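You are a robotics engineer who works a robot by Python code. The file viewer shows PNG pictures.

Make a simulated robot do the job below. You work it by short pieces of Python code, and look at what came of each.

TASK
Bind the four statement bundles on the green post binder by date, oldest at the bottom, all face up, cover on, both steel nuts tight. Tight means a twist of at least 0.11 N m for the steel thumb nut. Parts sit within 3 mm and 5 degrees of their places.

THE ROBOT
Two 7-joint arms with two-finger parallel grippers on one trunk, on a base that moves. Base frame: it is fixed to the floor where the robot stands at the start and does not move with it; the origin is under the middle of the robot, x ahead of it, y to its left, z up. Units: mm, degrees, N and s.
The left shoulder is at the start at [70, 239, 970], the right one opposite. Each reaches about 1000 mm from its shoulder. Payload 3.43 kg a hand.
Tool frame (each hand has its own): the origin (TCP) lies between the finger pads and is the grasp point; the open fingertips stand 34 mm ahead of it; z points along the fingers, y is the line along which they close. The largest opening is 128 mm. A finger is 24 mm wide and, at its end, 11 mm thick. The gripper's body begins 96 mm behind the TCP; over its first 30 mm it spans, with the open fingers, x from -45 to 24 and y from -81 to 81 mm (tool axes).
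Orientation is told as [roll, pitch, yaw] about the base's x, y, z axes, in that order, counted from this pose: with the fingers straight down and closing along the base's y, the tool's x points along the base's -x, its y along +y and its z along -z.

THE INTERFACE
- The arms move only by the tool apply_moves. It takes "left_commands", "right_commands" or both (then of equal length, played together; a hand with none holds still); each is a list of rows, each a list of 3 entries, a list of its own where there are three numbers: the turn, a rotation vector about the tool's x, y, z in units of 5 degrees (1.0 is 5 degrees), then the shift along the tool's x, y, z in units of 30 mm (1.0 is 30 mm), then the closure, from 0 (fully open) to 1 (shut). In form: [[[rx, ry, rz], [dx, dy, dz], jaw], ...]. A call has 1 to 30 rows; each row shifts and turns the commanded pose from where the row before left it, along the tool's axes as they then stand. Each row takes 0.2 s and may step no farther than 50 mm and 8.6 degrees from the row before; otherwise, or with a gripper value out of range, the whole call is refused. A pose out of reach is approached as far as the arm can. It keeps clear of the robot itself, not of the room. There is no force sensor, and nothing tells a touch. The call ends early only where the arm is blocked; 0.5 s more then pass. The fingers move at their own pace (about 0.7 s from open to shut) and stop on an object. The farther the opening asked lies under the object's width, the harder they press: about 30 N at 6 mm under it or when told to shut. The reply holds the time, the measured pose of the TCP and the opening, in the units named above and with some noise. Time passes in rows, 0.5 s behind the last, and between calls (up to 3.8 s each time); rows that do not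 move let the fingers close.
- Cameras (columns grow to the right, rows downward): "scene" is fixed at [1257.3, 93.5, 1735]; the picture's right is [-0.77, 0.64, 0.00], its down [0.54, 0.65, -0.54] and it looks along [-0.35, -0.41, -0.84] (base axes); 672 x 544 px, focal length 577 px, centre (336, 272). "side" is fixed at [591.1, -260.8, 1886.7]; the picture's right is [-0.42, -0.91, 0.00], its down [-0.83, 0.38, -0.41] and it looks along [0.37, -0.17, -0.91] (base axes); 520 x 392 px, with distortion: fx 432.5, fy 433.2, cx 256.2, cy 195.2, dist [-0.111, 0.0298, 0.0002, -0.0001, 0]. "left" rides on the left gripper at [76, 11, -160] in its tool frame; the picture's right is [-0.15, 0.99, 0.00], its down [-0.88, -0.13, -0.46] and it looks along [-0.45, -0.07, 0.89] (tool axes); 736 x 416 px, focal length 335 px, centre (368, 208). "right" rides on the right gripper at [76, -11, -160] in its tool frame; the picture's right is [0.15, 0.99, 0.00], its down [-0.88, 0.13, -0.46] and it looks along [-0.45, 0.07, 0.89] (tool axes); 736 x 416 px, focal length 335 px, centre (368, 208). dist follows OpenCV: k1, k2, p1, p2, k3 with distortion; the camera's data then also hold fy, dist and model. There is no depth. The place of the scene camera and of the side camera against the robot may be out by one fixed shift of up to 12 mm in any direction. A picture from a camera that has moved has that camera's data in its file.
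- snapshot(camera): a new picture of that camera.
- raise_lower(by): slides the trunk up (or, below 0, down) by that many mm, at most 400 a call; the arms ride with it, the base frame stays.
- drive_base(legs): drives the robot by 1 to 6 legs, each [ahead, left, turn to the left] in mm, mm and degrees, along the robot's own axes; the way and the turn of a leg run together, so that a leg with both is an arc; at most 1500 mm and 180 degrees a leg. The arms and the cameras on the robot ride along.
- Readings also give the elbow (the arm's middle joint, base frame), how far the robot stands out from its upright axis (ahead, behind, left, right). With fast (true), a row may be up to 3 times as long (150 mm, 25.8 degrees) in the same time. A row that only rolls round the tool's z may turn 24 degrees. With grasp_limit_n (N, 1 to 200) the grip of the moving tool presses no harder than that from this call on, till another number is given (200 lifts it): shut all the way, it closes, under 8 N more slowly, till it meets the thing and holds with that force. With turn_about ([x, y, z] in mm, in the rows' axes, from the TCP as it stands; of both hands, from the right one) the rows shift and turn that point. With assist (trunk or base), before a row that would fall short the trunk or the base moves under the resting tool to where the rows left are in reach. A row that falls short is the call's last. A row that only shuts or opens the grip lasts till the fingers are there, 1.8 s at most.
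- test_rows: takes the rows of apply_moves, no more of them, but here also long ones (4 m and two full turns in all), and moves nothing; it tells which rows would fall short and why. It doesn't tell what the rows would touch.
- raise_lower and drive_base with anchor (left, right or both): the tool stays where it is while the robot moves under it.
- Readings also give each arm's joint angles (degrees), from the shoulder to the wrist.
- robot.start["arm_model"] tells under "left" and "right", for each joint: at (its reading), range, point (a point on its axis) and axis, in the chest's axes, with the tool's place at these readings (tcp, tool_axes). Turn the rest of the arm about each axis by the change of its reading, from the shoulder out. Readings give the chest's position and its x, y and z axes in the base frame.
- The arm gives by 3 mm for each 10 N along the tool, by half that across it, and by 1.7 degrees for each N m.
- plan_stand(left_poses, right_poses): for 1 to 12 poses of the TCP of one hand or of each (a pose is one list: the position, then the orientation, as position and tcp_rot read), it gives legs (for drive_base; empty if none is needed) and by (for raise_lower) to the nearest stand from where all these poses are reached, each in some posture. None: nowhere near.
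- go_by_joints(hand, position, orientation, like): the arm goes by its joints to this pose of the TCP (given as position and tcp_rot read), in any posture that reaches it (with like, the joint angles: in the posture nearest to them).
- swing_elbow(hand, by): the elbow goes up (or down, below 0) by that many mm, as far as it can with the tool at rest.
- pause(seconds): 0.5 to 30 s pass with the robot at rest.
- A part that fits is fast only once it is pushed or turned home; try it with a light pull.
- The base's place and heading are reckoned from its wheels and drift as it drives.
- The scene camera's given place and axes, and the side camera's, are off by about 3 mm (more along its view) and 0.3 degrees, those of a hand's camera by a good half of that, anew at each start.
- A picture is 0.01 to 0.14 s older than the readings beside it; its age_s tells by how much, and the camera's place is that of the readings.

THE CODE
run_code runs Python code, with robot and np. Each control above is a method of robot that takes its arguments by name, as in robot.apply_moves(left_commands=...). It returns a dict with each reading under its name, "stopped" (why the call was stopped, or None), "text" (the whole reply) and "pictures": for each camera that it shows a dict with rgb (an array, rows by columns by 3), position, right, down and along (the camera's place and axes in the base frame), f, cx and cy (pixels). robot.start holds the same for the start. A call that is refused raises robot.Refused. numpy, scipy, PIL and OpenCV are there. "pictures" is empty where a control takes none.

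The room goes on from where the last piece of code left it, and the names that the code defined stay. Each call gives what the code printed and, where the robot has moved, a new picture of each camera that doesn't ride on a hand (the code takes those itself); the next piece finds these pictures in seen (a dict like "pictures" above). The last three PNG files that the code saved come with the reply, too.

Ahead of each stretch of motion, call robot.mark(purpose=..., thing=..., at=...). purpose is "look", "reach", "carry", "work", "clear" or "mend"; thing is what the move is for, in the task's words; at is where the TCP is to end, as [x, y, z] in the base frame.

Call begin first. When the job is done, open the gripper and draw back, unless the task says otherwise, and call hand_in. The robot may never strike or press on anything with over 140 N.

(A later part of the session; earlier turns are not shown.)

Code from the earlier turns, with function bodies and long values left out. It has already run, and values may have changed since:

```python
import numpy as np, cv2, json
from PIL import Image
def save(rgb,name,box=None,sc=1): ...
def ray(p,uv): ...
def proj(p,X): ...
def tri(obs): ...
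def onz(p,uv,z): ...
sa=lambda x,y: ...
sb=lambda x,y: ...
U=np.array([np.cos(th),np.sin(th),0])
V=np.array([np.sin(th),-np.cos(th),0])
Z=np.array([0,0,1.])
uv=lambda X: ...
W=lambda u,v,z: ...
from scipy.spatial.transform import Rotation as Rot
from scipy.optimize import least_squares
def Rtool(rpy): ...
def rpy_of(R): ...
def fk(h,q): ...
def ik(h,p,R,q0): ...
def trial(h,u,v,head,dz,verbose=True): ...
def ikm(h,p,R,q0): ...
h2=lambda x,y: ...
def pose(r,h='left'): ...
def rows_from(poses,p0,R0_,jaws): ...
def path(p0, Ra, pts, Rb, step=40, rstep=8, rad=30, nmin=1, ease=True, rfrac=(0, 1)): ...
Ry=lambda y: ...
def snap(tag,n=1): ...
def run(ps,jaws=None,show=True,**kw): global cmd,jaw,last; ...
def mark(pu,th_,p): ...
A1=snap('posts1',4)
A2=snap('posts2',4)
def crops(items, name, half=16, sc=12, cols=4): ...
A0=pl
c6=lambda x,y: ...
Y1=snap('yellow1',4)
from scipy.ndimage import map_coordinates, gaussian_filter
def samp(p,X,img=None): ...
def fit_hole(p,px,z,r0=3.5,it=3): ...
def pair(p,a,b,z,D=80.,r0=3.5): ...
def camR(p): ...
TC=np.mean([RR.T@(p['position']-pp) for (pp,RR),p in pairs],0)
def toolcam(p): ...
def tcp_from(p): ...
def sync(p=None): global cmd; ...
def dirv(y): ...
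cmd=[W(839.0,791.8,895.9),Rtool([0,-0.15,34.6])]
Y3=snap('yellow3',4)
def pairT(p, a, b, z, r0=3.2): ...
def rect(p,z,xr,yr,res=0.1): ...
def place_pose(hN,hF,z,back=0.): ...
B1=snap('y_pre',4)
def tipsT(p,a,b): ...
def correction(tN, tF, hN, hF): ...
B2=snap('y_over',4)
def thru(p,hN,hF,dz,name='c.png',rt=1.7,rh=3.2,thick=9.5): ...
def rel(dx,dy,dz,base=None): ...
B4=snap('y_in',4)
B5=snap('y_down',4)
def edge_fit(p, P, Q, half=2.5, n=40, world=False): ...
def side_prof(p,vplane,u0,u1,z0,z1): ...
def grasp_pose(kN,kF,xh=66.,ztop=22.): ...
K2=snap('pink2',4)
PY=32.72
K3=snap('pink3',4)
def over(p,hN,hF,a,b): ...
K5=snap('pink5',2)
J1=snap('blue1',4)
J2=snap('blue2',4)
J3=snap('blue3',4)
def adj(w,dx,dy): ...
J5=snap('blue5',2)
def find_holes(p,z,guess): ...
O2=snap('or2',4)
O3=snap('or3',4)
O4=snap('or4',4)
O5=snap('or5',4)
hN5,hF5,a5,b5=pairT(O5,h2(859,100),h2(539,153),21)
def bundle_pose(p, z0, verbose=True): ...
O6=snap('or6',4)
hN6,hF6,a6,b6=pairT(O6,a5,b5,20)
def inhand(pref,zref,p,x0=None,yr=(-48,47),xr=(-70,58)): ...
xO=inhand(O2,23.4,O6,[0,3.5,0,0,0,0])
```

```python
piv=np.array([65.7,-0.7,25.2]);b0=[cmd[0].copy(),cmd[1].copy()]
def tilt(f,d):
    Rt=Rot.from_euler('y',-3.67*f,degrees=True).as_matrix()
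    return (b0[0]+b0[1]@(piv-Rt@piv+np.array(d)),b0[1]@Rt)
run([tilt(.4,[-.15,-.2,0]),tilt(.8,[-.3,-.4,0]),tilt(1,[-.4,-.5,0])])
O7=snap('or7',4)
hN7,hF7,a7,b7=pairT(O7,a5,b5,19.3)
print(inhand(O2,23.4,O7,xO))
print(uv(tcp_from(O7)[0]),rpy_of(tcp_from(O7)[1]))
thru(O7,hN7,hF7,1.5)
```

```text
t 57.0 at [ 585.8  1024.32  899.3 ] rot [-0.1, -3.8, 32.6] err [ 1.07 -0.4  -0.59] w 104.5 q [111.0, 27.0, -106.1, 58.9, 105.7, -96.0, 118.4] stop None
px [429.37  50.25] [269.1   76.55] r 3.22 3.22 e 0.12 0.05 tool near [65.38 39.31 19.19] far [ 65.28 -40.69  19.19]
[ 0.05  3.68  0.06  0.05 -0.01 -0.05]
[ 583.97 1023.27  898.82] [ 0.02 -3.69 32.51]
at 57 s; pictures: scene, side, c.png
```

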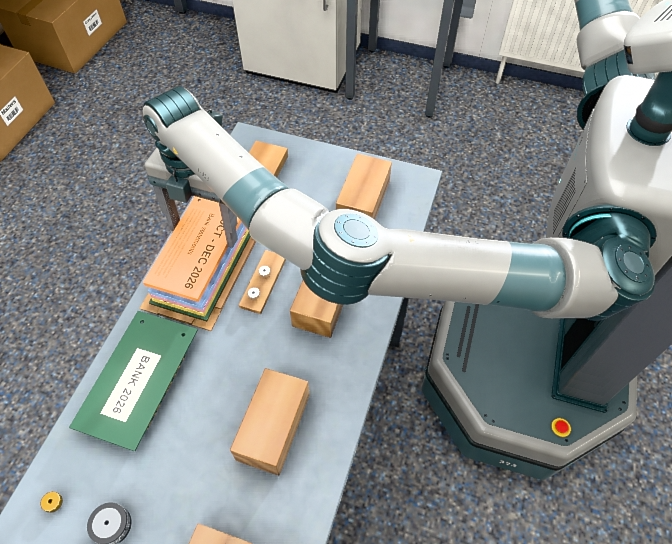

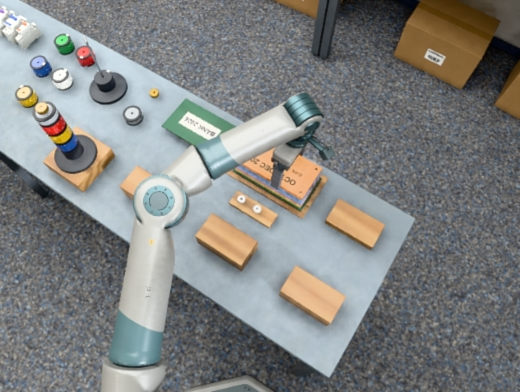

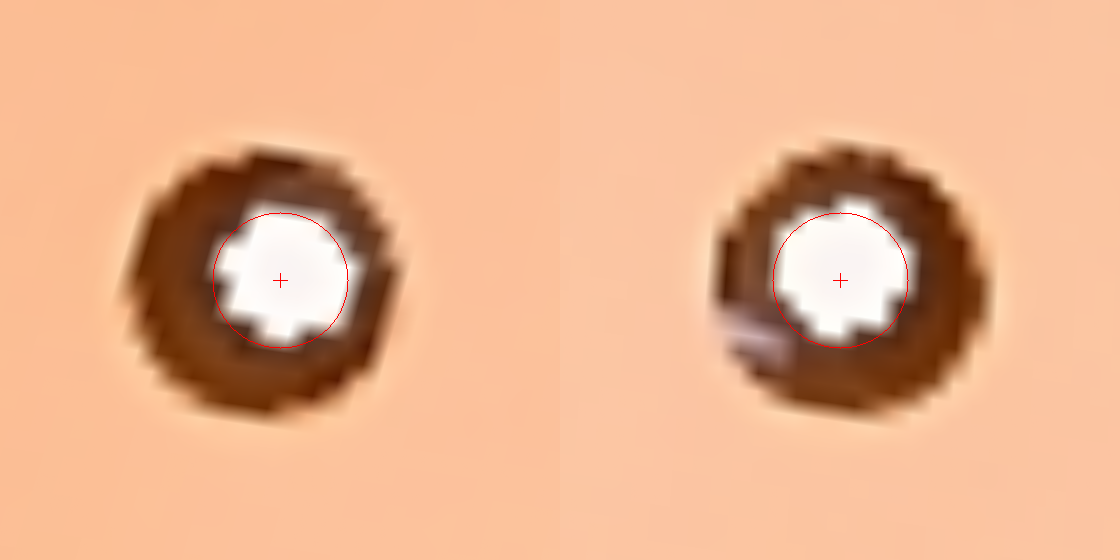

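```python
def relw(dx,dy,dz,base=None):
    b=cmd if base is None else base
    return (b[0]-dx*dirv(PY)+dy*dirv(PY+90)-dz*Z,b[1])
mark('carry','OCT - DEC 2026 statement bundle',cmd[0]-[0,0,15])
run([relw(.2,.1,2),relw(.3,.1,4),relw(.3,.1,6)])
O8=snap('or8',4)
print(inhand(O2,23.4,O8,xO))
print(uv(tcp_from(O8)[0]),rpy_of(tcp_from(O8)[1]))
thru(O8,hN7,hF7,-3.5)
```

```text
t 58.0 at [ 584.42 1025.94  894.1 ] rot [-0.1, -3.8, 32.6] err [-0.01  1.32  0.21] w 104.5 q [110.6, 27.1, -106.1, 59.3, 105.4, -95.6, 118.7] stop None
[ 0.05  3.68  0.06  0.05 -0.01 -0.03]
[ 584.1  1024.81  893.85] [-0.08 -3.77 32.64]
at 58 s; pictures: scene, side, c.png
```

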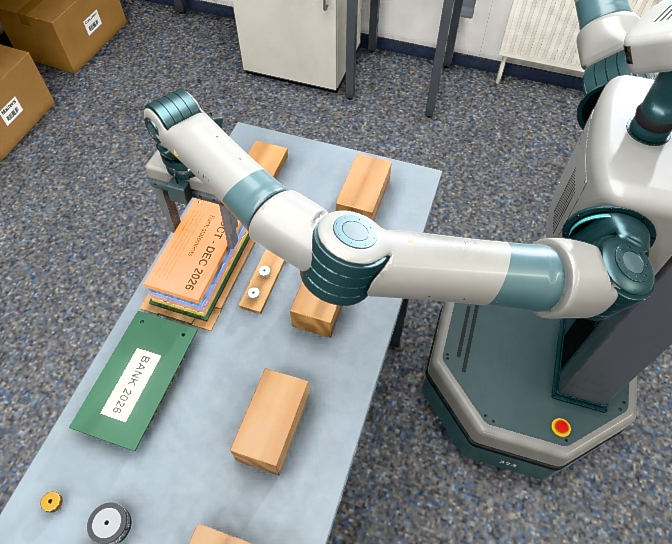

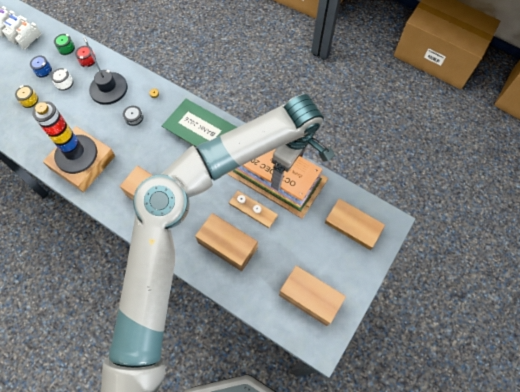

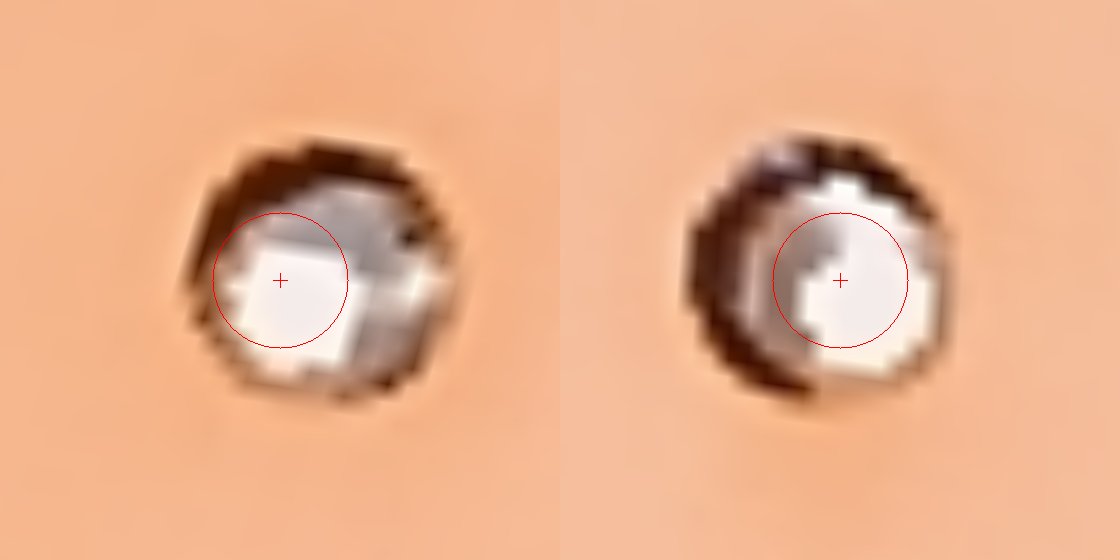

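```python
run([relw(-.3,.4,4),relw(-.3,.4,8),relw(-.3,.4,10.2)])
O9=snap('or9',2);print(inhand(O2,23.4,O9,xO))
mark('clear','OCT - DEC 2026 statement bundle',cmd[0]+[0,0,30])
run([tuple(cmd)],[0.0])
O10=snap('or10',3);save(np.vstack([O9['rgb'][:200],O10['rgb'][:200]]),'l0.png',None,2)
for z in (828,830):print(uv(onz(Y1,h2(210,177),z)),uv(onz(Y1,h2(17,214),z)))
mark('reach','green cover BANK 2026',W(836,1025,851))
up=cmd[0].copy();up[2]=918
ps=path(*cmd,[up,W(740,1025,915),W(836,1025,888)],Ry(31.8),step=36,rad=30,rfrac=(.1,.8))
ps2=path(*ps[-1],[W(836,1025,850)],Ry(31.8),step=20)
print(robot.test_rows(left_commands=rows_from(ps+ps2,*cmd,[0]*99))['text'])
```

```text
t 59.0 at [ 584.98 1023.93  883.  ] rot [-0.1, -3.8, 32.6] err [ 0.26 -0.29 -0.69] w 104.5 q [110.1, 27.5, -107.1, 60.5, 105.6, -94.0, 119.2] stop None
[ 0.05  3.68  0.06  0.05 -0.01 -0.04]
t 59.5 at [ 585.39 1024.78  883.6 ] rot [0.0, -3.9, 32.6] err [ 0.67  0.56 -0.09] w 128.1 q [110.0, 27.3, -107.1, 60.2, 105.6, -94.1, 119.2] stop None
[770.96 983.9  828.  ] [ 771.25 1064.88  828.  ]
[770.96 982.4  830.  ] [ 771.25 1062.77  830.  ]
every row is in reach
at 60 s; pictures: scene, side, l0.png
```

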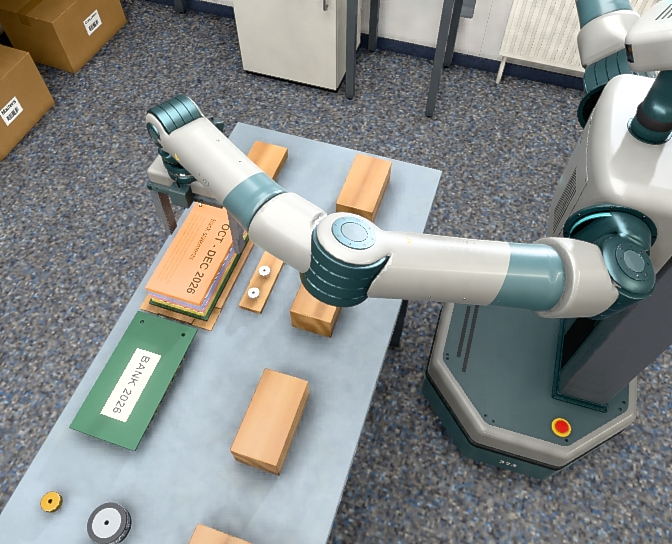

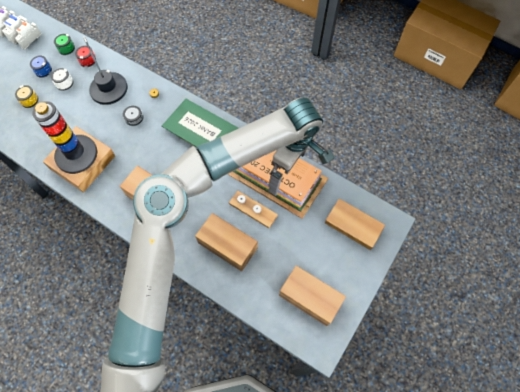

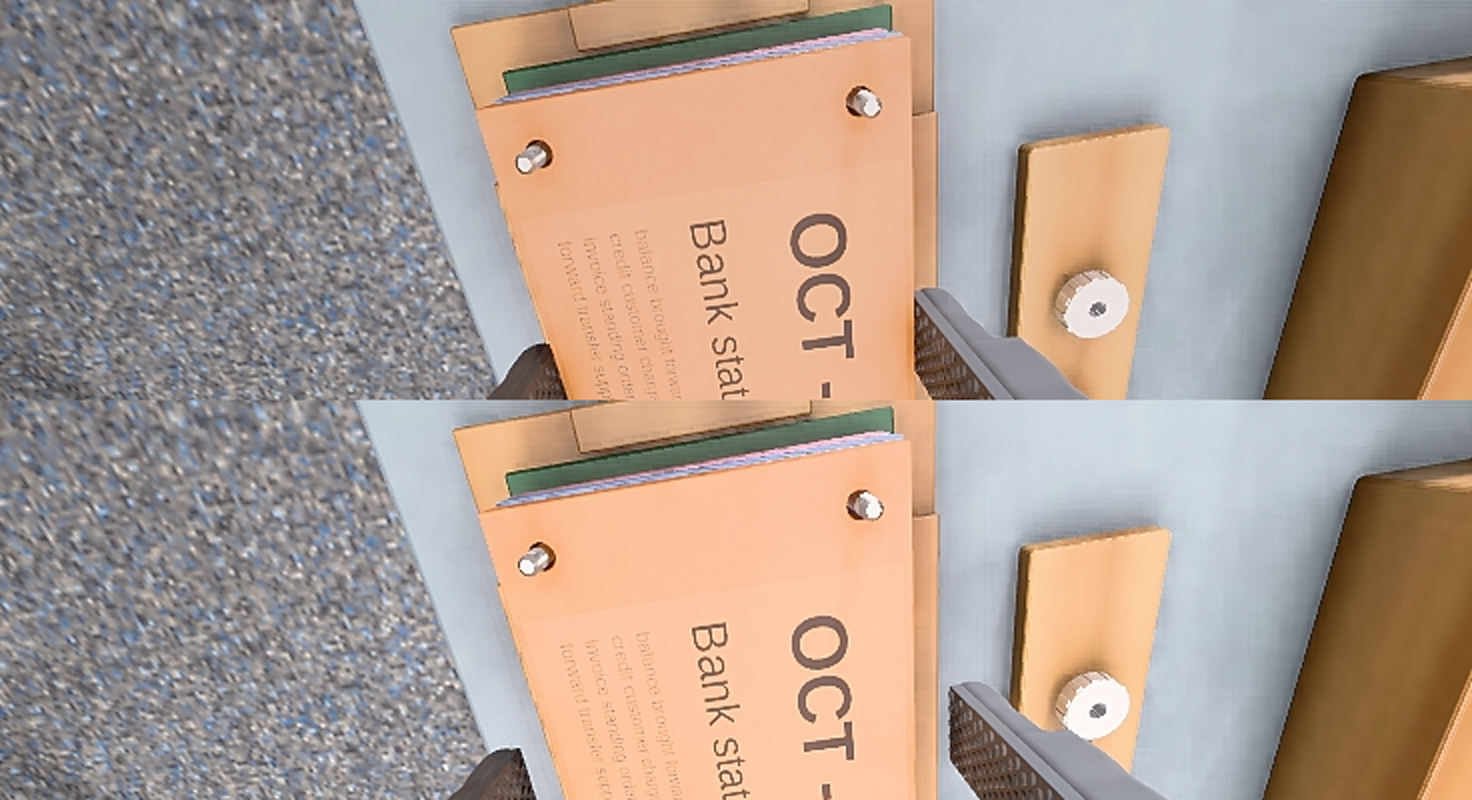

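```python
up=cmd[0].copy();up[2]=910
ps=path(*cmd,[up,W(740,1024,905),W(837,1023,886)],Ry(32.3),step=36,rad=24,rfrac=(.1,.8))
run(ps)
V1=snap('cv1',4);save(V1['rgb'],'l1.png',None,2)
q=find_holes(V1,56,[(66,39.5),(66,-40.5)])
kN,kF,a,b=pairT(V1,q[0],q[1],56)
thru(V1,kN,kF,0,'d.png')
for y in (57,-58):
    E=edge_fit(V1,[70,y,kN[2]],[-100,y,kN[2]],half=5,n=60);print(np.polyfit(E[:,0],E[:,1],1)*[57.3,1],np.median(E[:,1]))
print(inhand(O2,23.4,O10,xO))
```

```text
t 62.8 at [ 837.93 1023.53  885.2 ] rot [-0.3, -0.2, 32.4] err [ 0.93  0.53 -0.8 ] w 128.1 q [106.0, 33.5, -105.5, 25.6, 101.5, -98.7, 79.8] stop None
px [421.69  44.45] [287.52  67.33] r 3.50 3.42 e 0.10 0.04 tool near [66.97 41.01 56.11] far [ 66.5  -38.99  56.11]
[-0.27 59.84] 59.900000000000006
[ -0.31 -57.1 ] -57.04999999999998
[ 0.17  3.66  0.1  -0.75  0.2   0.59]
at 63 s; pictures: scene, side, l1.png, d.png
```

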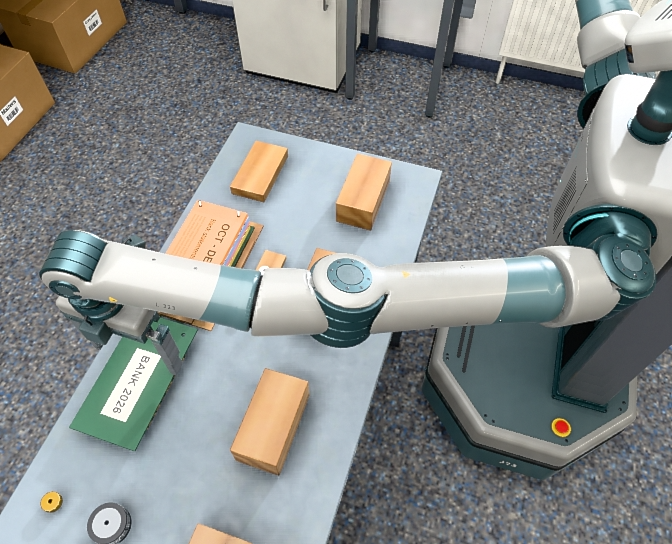

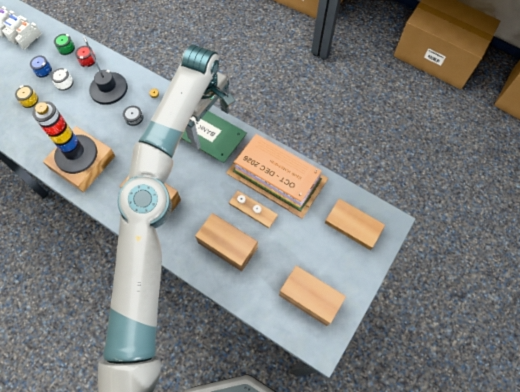

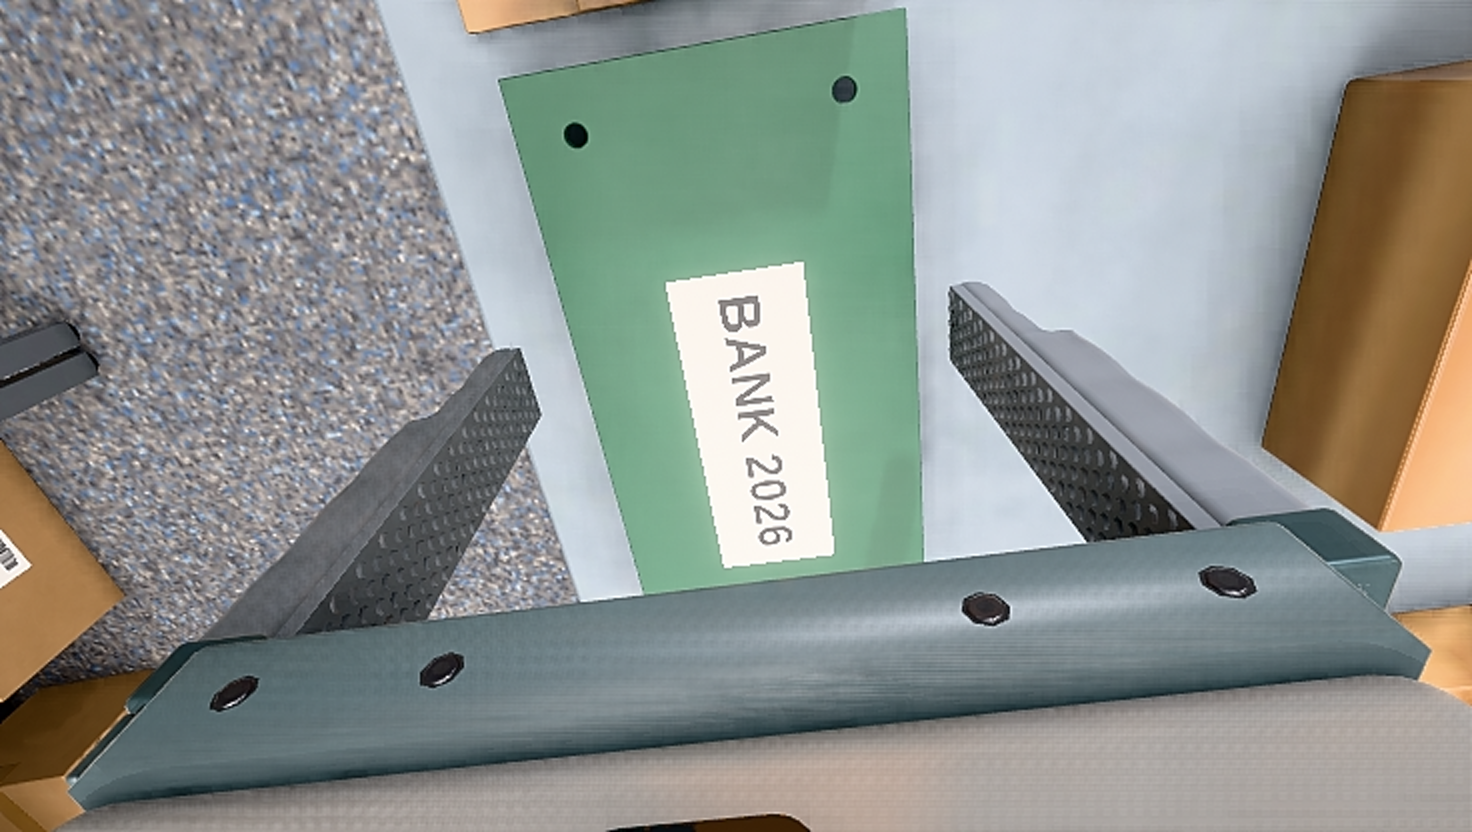

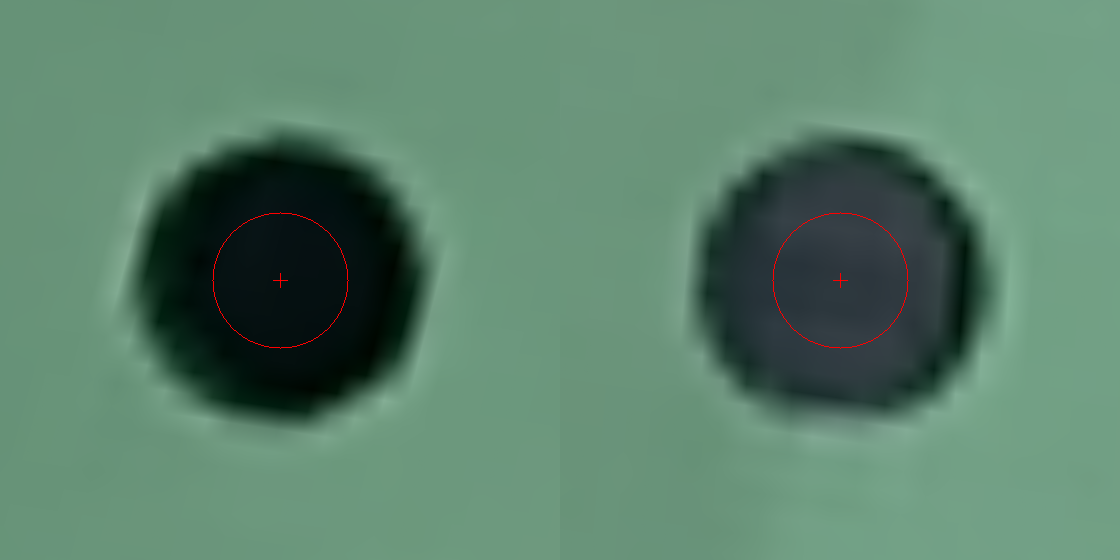

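```python
g,R=grasp_pose(kN,kF,xh=67,ztop=25)
mark('reach','green cover BANK 2026',g)
run(path(*cmd,[g+[0,0,16],g],R,step=14,rad=8,rfrac=(0,.6)))
r=run([tuple(cmd)],[1.0])
V2=snap('cv2',4)
q=find_holes(V2,25,[(67,39.42),(67,-40.58)])
hN,hF,a,b=pairT(V2,q[0],q[1],25,r0=3.5)
assert 113<r['left_width']<119 and 21<hN[2]<29
p,R=place_pose(hN,hF,874.3+hN[2]+3+4,-0.7)
print(uv(p),rpy_of(R))
mark('carry','green cover BANK 2026',place_pose(hN,hF,889)[0])
up=cmd[0].copy();up[2]=918
ps=path(*cmd,[up,p+[0,0,10]+20*U,p],R,step=30,rad=20,rfrac=(.2,.9))
run(ps)
V3=snap('cv3',4);save(V3['rgb'],'l1.png',None,2)
print(inhand(V2,hN[2],V3))
tz=over(V3,hN,hF,a,b)
thru(V3,hN,hF,tz-hN[2])
```

```text
turn -0.34 shift [-0.26  1.98 31.11]
t 64.1 at [ 837.49 1020.3   855.4 ] rot [0.0, -0.4, 32.8] err [ 0.23 -0.72  0.51] w 128.1 q [104.3, 36.9, -104.6, 33.2, 100.9, -96.0, 84.2] stop None
t 65.2 at [ 838.17 1020.72  856.5 ] rot [-0.1, -0.2, 32.8] err [ 0.91 -0.3   1.61] w 116.5 q [104.2, 36.9, -104.4, 32.8, 100.9, -96.1, 84.0] stop None
px [427.89  47.8 ] [272.43  72.44] r 3.52 3.44 e 0.07 0.06 tool near [66.23 39.69 25.71] far [ 66.57 -40.31  25.71]
[ 586.59 1023.03  907.01] [ 0.    0.   32.96]
t 68.9 at [ 586.29 1022.98  907.4 ] rot [0.0, -0.2, 32.8] err [-0.3  -0.05  0.39] w 116.5 q [111.2, 28.2, -105.3, 58.2, 108.2, -95.4, 117.3] stop None
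[-0.01 -0.    0.   -0.02  0.    0.03]
tips z in tool 33.2 nut says tips mid at [65.81 -1.38] holes mid [66.4  -0.31 25.71] pose says [65.52  0.38 33.12]
at 69 s; pictures: scene, side, l1.png, c.png
```

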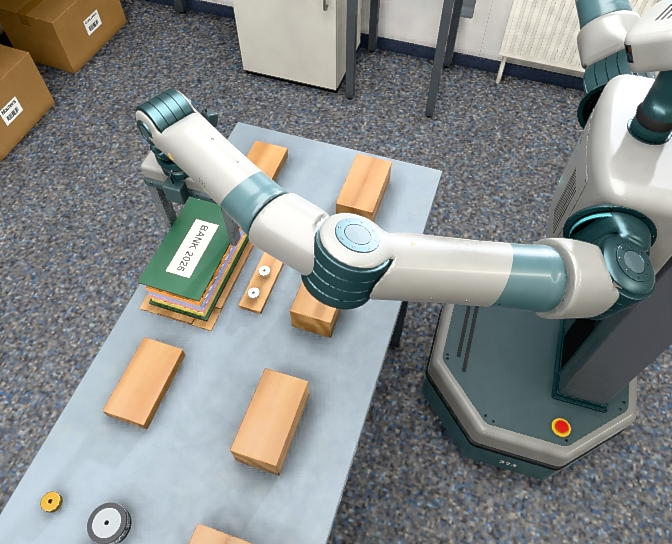

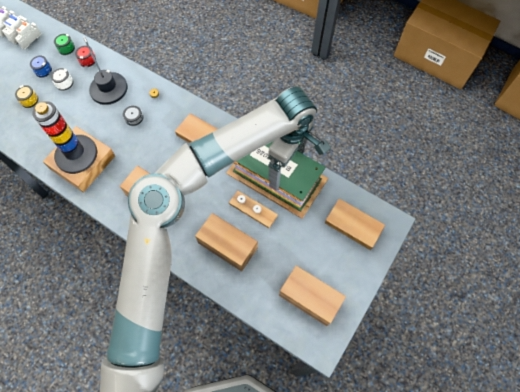

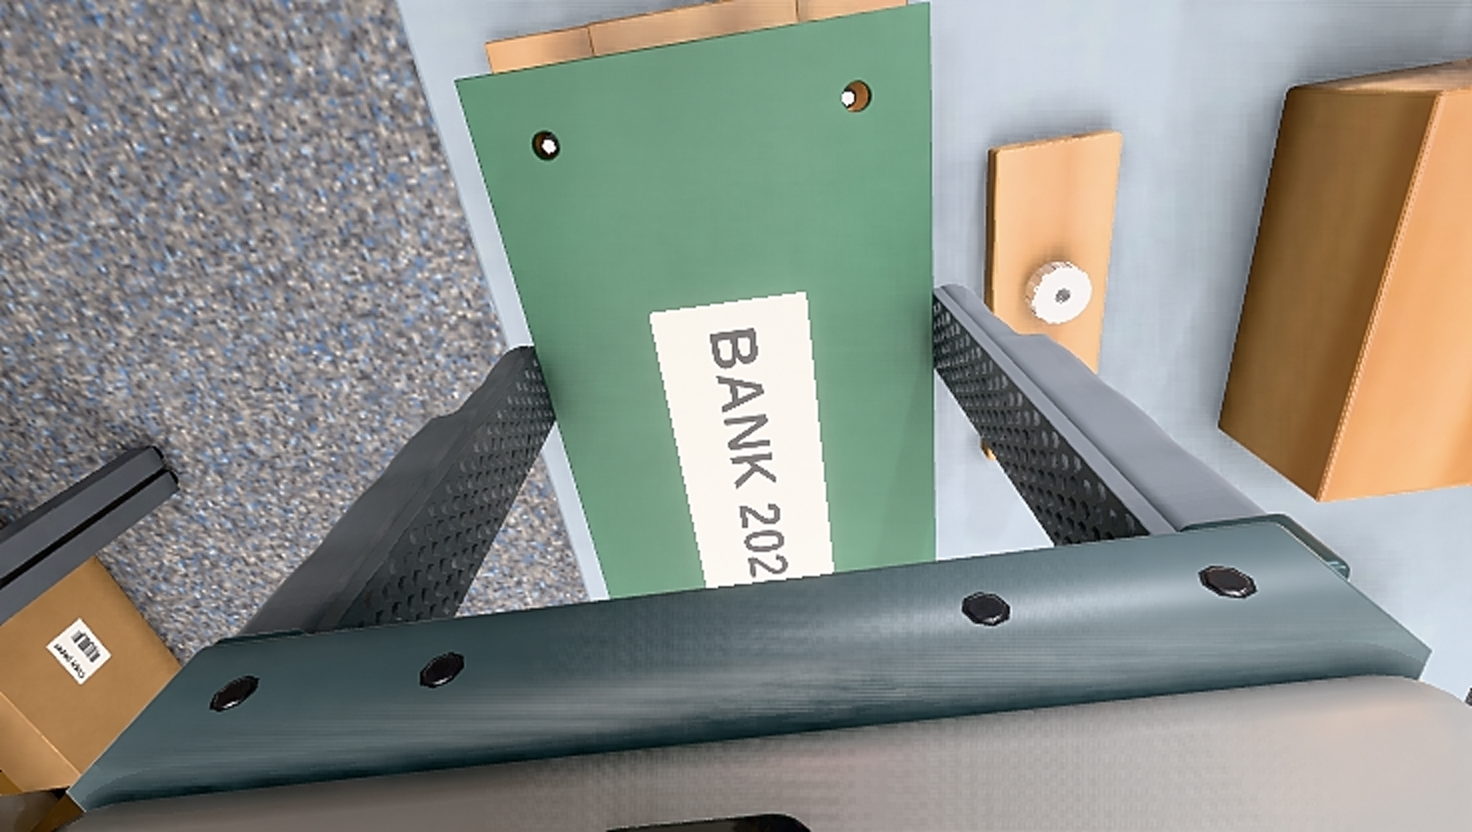

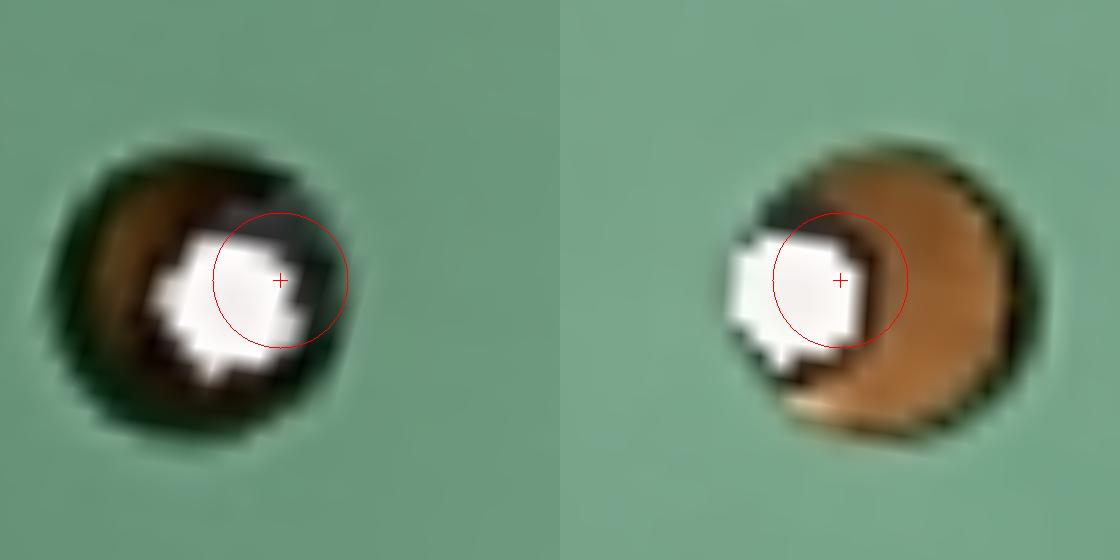

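```python
run([rel(-0.3,-1.0,1),rel(-0.3,-1.0,4),rel(-0.2,-1.0,9)])
V4=snap('cv4',4)
print(inhand(V2,hN[2],V4))
tz=over(V4,hN,hF,a,b)
thru(V4,hN,hF,tz-hN[2])
print('orange top vs tips',tipsT(O10,h2(872,109),h2(526,167)))
```

```text
t 70.0 at [ 588.06 1025.04  898.4 ] rot [0.0, -0.2, 32.8] err [1.26 1.02 0.39] w 116.5 q [110.4, 28.4, -105.2, 58.6, 107.7, -94.7, 117.5] stop None
[-0.01  0.02  0.    0.01  0.   -0.03]
tips z in tool 23.3 nut says tips mid at [67.11 -0.28] holes mid [66.4  -0.31 25.71] pose says [67.22  0.37 23.14]
orange top vs tips (array([64.17, 39.72,  4.77]), array([ 63.73, -40.27,   4.77]))
at 70 s; pictures: scene, side, c.png
```

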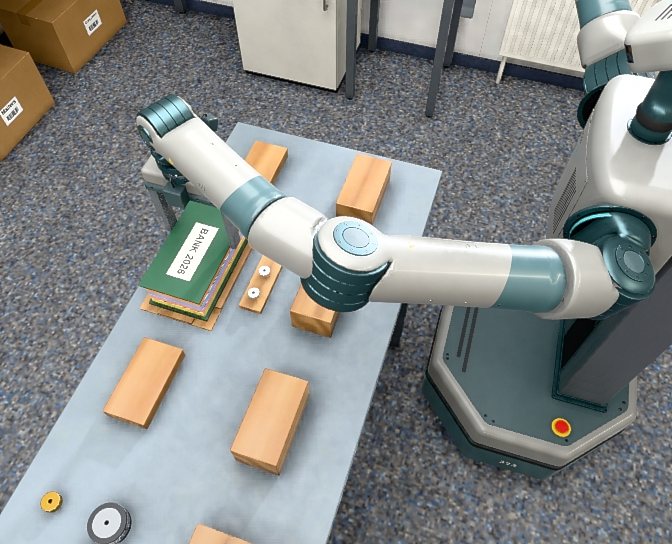

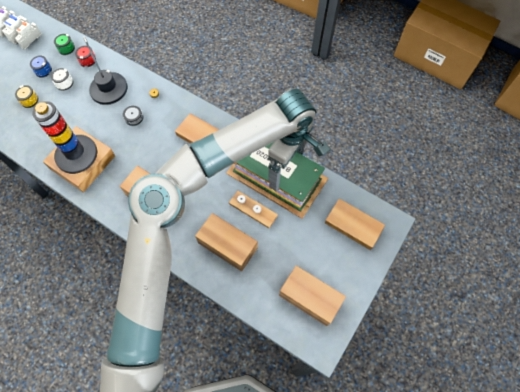

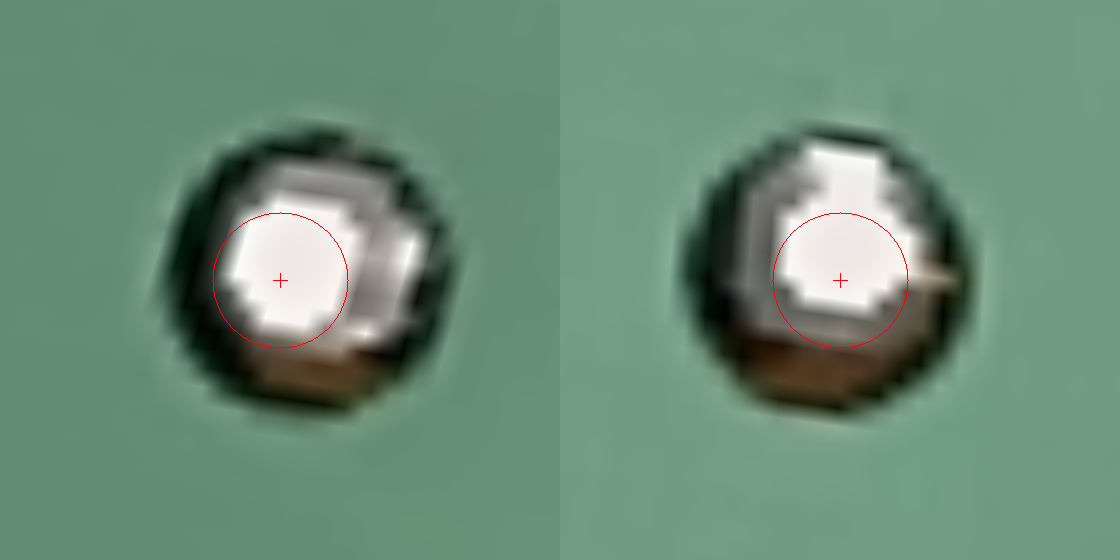

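```python
run([rel(0.5,0.2,3.5),rel(0.5,0.2,7),rel(0.5,0.2,9.4)])
V5=snap('cv5',2);print(inhand(V2,hN[2],V5))
mark('clear','green cover BANK 2026',cmd[0]+[0,0,30])
run([tuple(cmd)],[0.0])
V6=snap('cv6',4);save(V6['rgb'],'l0.png',None,2);print(inhand(V2,hN[2],V6))
crops([(B5,h2(1152,339)),(K5,h2(1130,333)),(V5,proj(V5,W(599.3,904.3,824))[0]),(A2,h2(955,400)),(V6,(430,48)),(V6,(268,74))],'c.png',half=26,sc=9,cols=3)
```

```text
t 70.8 at [ 587.68 1024.33  889.8 ] rot [-0.1, -0.2, 32.8] err [1.38 0.5  1.19] w 116.5 q [109.7, 28.7, -105.2, 59.5, 107.3, -94.0, 118.0] stop None
[-0.02 -0.   -0.   -0.02  0.    0.03]
t 71.4 at [ 588.14 1025.1   888.2 ] rot [-0.1, -0.2, 32.8] err [ 1.85  1.26 -0.41] w 128.2 q [109.7, 28.8, -105.2, 59.7, 107.3, -93.9, 118.0] stop None
[ 0.94 -0.17  0.01  0.13 -0.14 -0.8 ]
at 71 s; pictures: scene, side, l0.png, c.png
```

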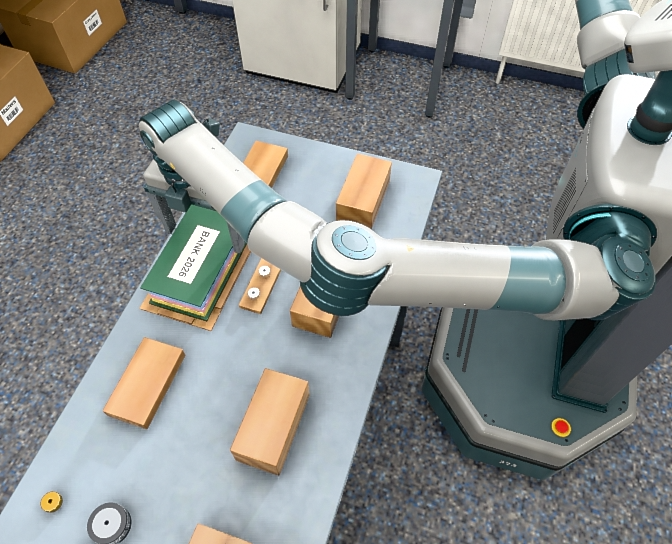

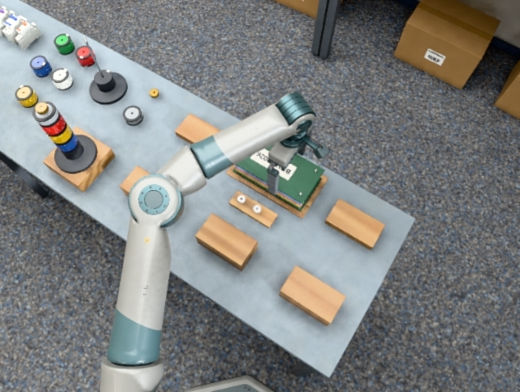

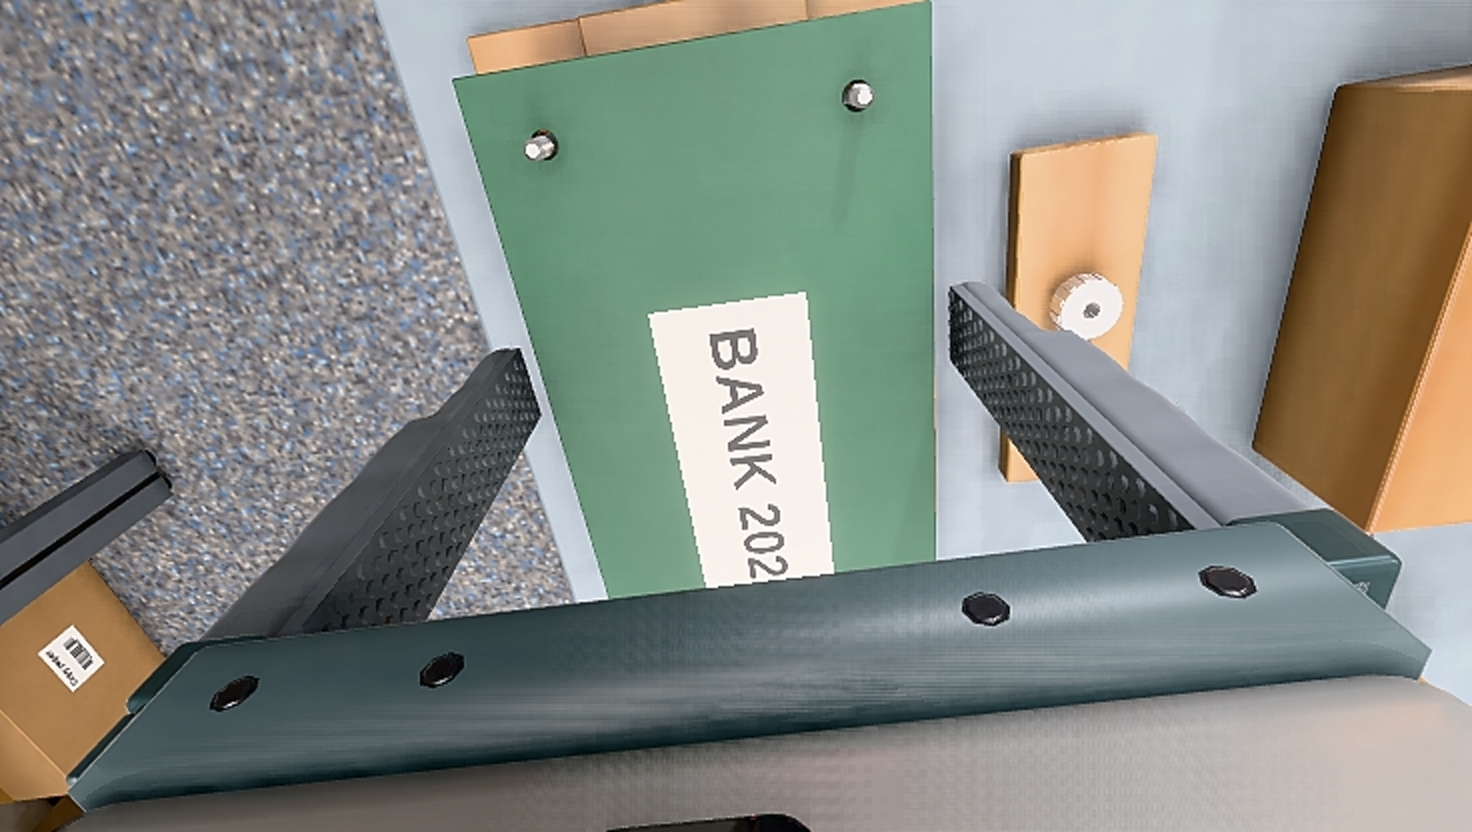

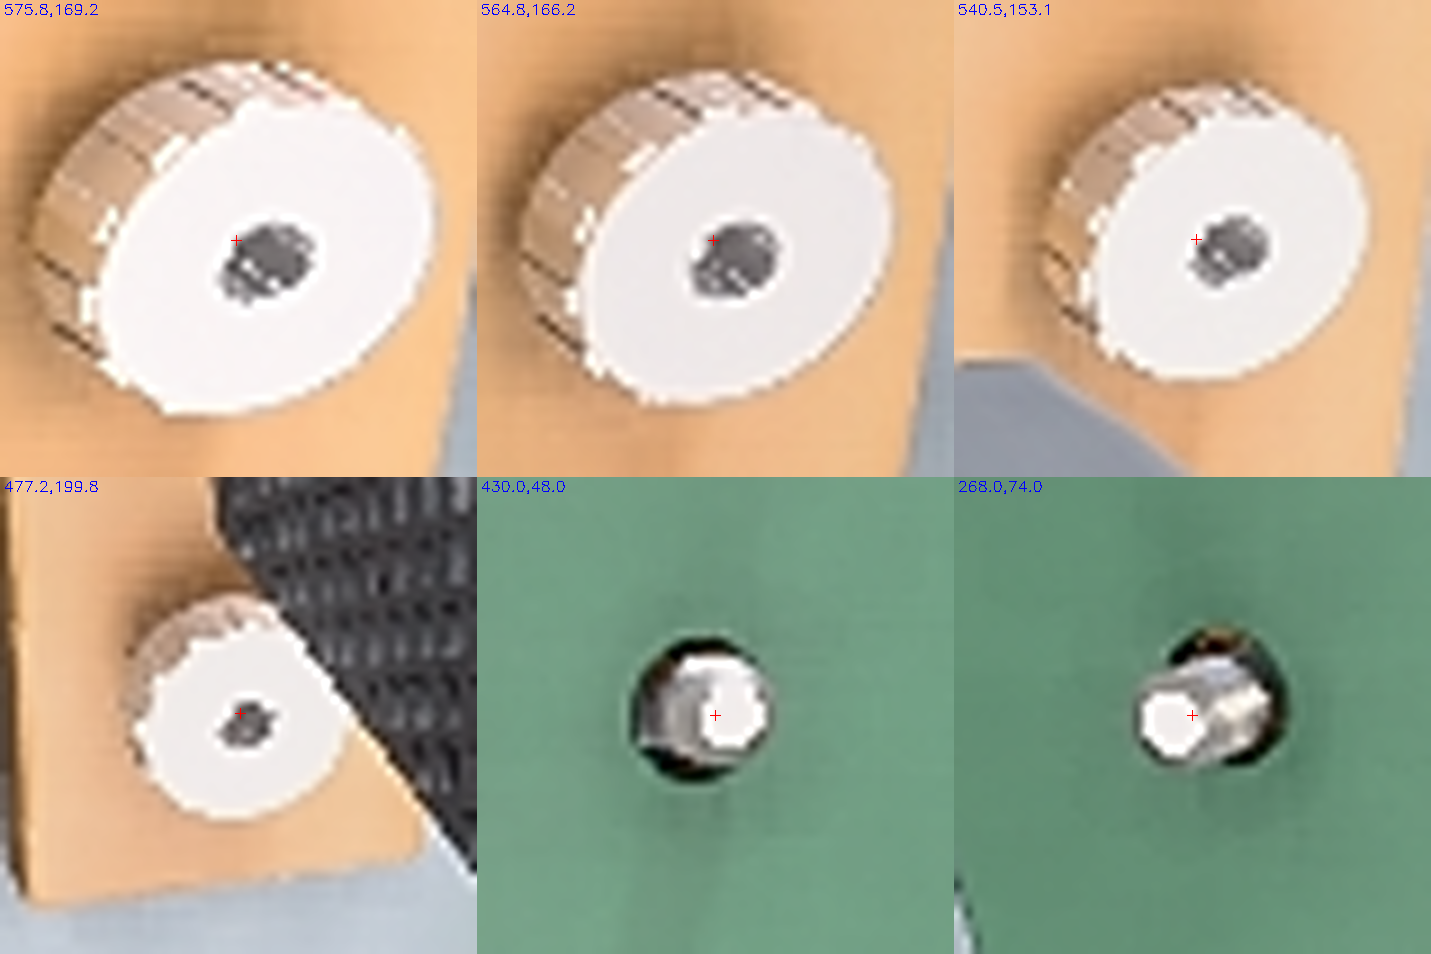

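```python
tN,tF=tipsT(V6,(431.7,47.8),(265.5,74.8));print(tN,tF)
cN,cF,_,_=pairT(V6,(428.6,47.6),(271.0,72.7),25,r0=3.5)
print(uv(tcp_from(V6)[0]))
def rectw(p,c,half,res=0.08):
    us=np.arange(-half,half,res)
    X=c+us[:,None,None]*U-us[None,:,None]*V
    return samp(p,X).astype(np.uint8).copy()
def fit_disc(p,c,r0=12.,it=3,thr=None):
    an=np.linspace(0,2*np.pi,120,endpoint=False);dirs=np.stack([np.cos(an),np.sin(an),0*an],1);c=np.array(c,float);r=r0
    for _ in range(it):
        rr=np.arange(r-3,r+3,0.05);col=samp(p,c+dirs[:,None]*rr[None,:,None]).min(2)
        top=np.median(col[:,:8]);E=[]
        for i in range(len(an)):
            k=np.where(col[i]<top-0.4*(top-col[i].min()))[0]
            if len(k) and k[0]>3 and top-col[i].min()>35: E.append((c+dirs[i]*rr[k[0]])[:2])
        E=np.array(E);f=least_squares(lambda x:np.linalg.norm(E-x[:2],axis=1)-x[2],[c[0],c[1],r],loss='cauchy',f_scale=0.2)
        c[:2]=f.x[:2];r=f.x[2]
    return c,r,np.median(np.abs(f.fun)),len(E)
ob=[]
for p in (B1,B2,B4,B5,K3,K5,J3,J5,O3,O9,V3,V5):
    c=onz(p,fit_hole(p,proj(p,W(599.3,904.3,827.5))[0],827.5,r0=2.6)[0],827.5)
    c,r,e,n=fit_disc(p,c);print(p['tag'],uv(c),'%.2f %.2f'%(r,e),n);ob.append((p,proj(p,c)[0]))
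ob+=[(A1,c6(1121,552)),(A0,h2(1278,47.5))]
X,e=tri(ob);print(uv(X),e)
c,r,e,n=fit_disc(B5,W(599.3,904.3,827.5));q=proj(B5,c)[0]
tiles=[]
for h in (9,11,13):
    im=rectw(B5,c-[0,0,h],18,.08);cv2.circle(im,(225,225),int(r/.08),(255,0,0),1);tiles.append(im)
Image.fromarray(np.hstack(tiles)).save('c.png')
```

```text
[66.6  39.51 13.29] [ 66.64 -40.49  13.29]
px [427.7   47.55] [271.16  72.39] r 3.50 3.64 e 0.28 0.42 tool near [66.42 39.41 24.44] far [ 66.75 -40.59  24.44]
[ 587.31 1023.9   888.26]
y_pre [599.25 904.53 827.5 ] 10.37 0.12 120
y_over [599.22 904.18 827.5 ] 10.48 0.15 120
y_in [599.82 904.74 827.5 ] 10.34 0.15 120
y_down [598.49 904.29 827.5 ] 10.31 0.11 120
pink3 [599.11 904.39 827.5 ] 10.47 0.14 120
pink5 [600.02 903.03 827.5 ] 10.42 0.10 120
blue3 [599.14 902.68 827.5 ] 10.37 0.15 120
blue5 [599.4  904.88 827.5 ] 10.36 0.14 120
or3 [599.72 903.04 827.5 ] 10.42 0.15 120
or9 [599.72 904.24 827.5 ] 10.42 0.14 120
cv3 [599.03 905.21 827.5 ] 10.50 0.16 120
cv5 [599.1  903.72 827.5 ] 10.38 0.13 120
[599.99 903.23 825.97] [0.6, 0.3, 0.8, 0.7, 0.5, 1.0, 1.2, 0.7, 0.8, 0.5, 1.2, 0.4, 0.7, 0.4]
at 71 s; pictures: c.png
```

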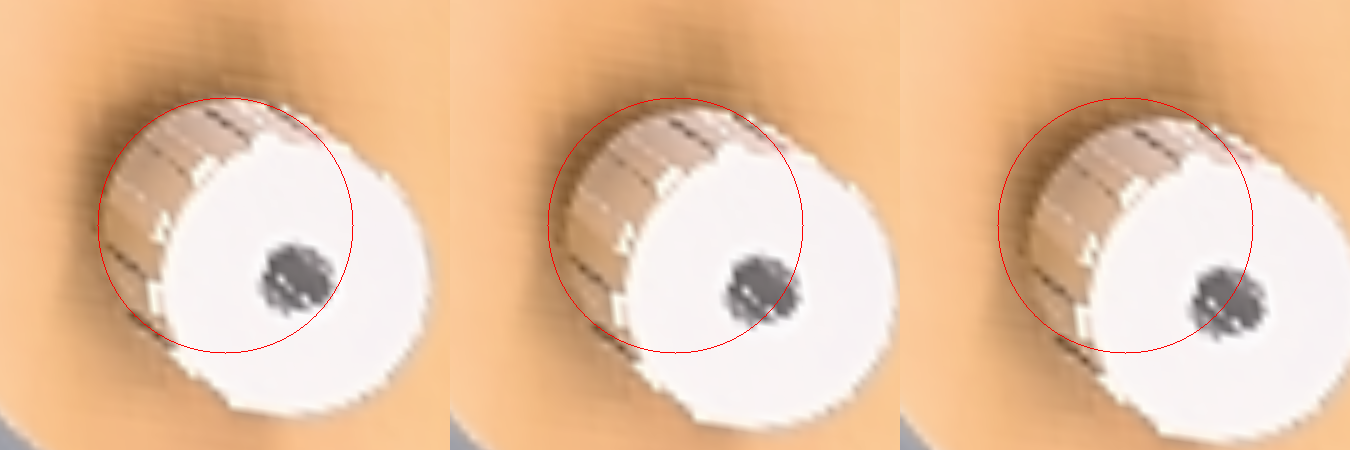

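```python
it=[(B5,h2(1079,156)),(B5,h2(1243,135)),(J1,h2(414,224)),(J1,h2(519,210)),(A2,h2(896,171)),(A2,h2(1002,157)),(B2,h2(996,136)),(B2,h2(1121,119))]
crops(it,'c.png',half=14,sc=12)
```

```text
at 71 s; pictures: c.png
```

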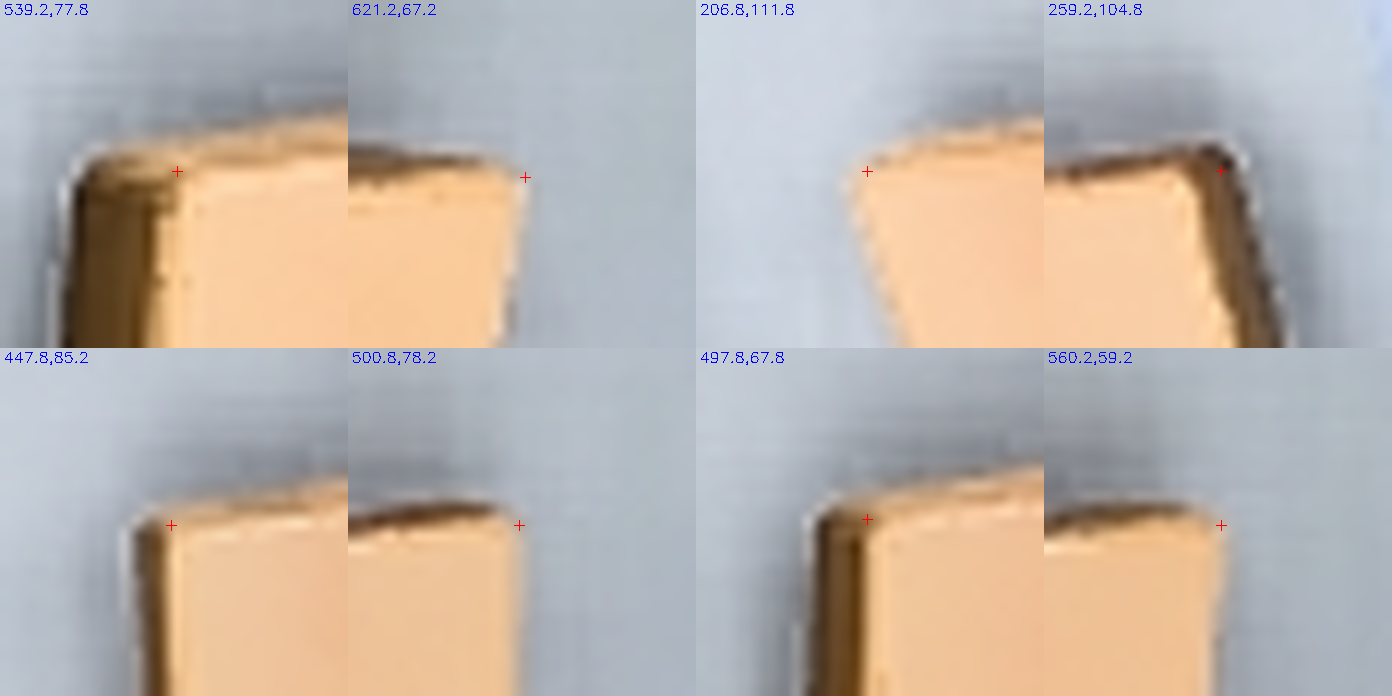

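```python
for o in ([(B5,(538.8,79.3)),(J1,(205.7,113)),(A2,(447.8,87)),(B2,(498,69.5)),(A1,c6(977,280))],[(B5,(621.2,67.5)),(J1,(259.8,104)),(A2,(501,78.5)),(B2,(560.6,59.6))],[(B5,(531,76.5)),(A2,(445,84.5)),(B2,(493.6,67))]):
    X,e=tri(o);print(uv(X),e)
crops([(A1,c6(1118,540)),(A1,c6(1118,765)),(A0,h2(1275,47)),(A0,h2(1362,36)),(J1,h2(490,345)),(J1,h2(528,450))],'c.png',half=18,sc=12,cols=3)
```

```text
[548.93 923.87 811.66] [1.0, 1.5, 0.8, 0.5, 0.5]
[548.87 879.27 809.25] [0.5, 0.3, 0.6, 0.3]
[548.46 922.65 798.07] [0.4, 0.4, 0.4]
at 71 s; pictures: c.png
```

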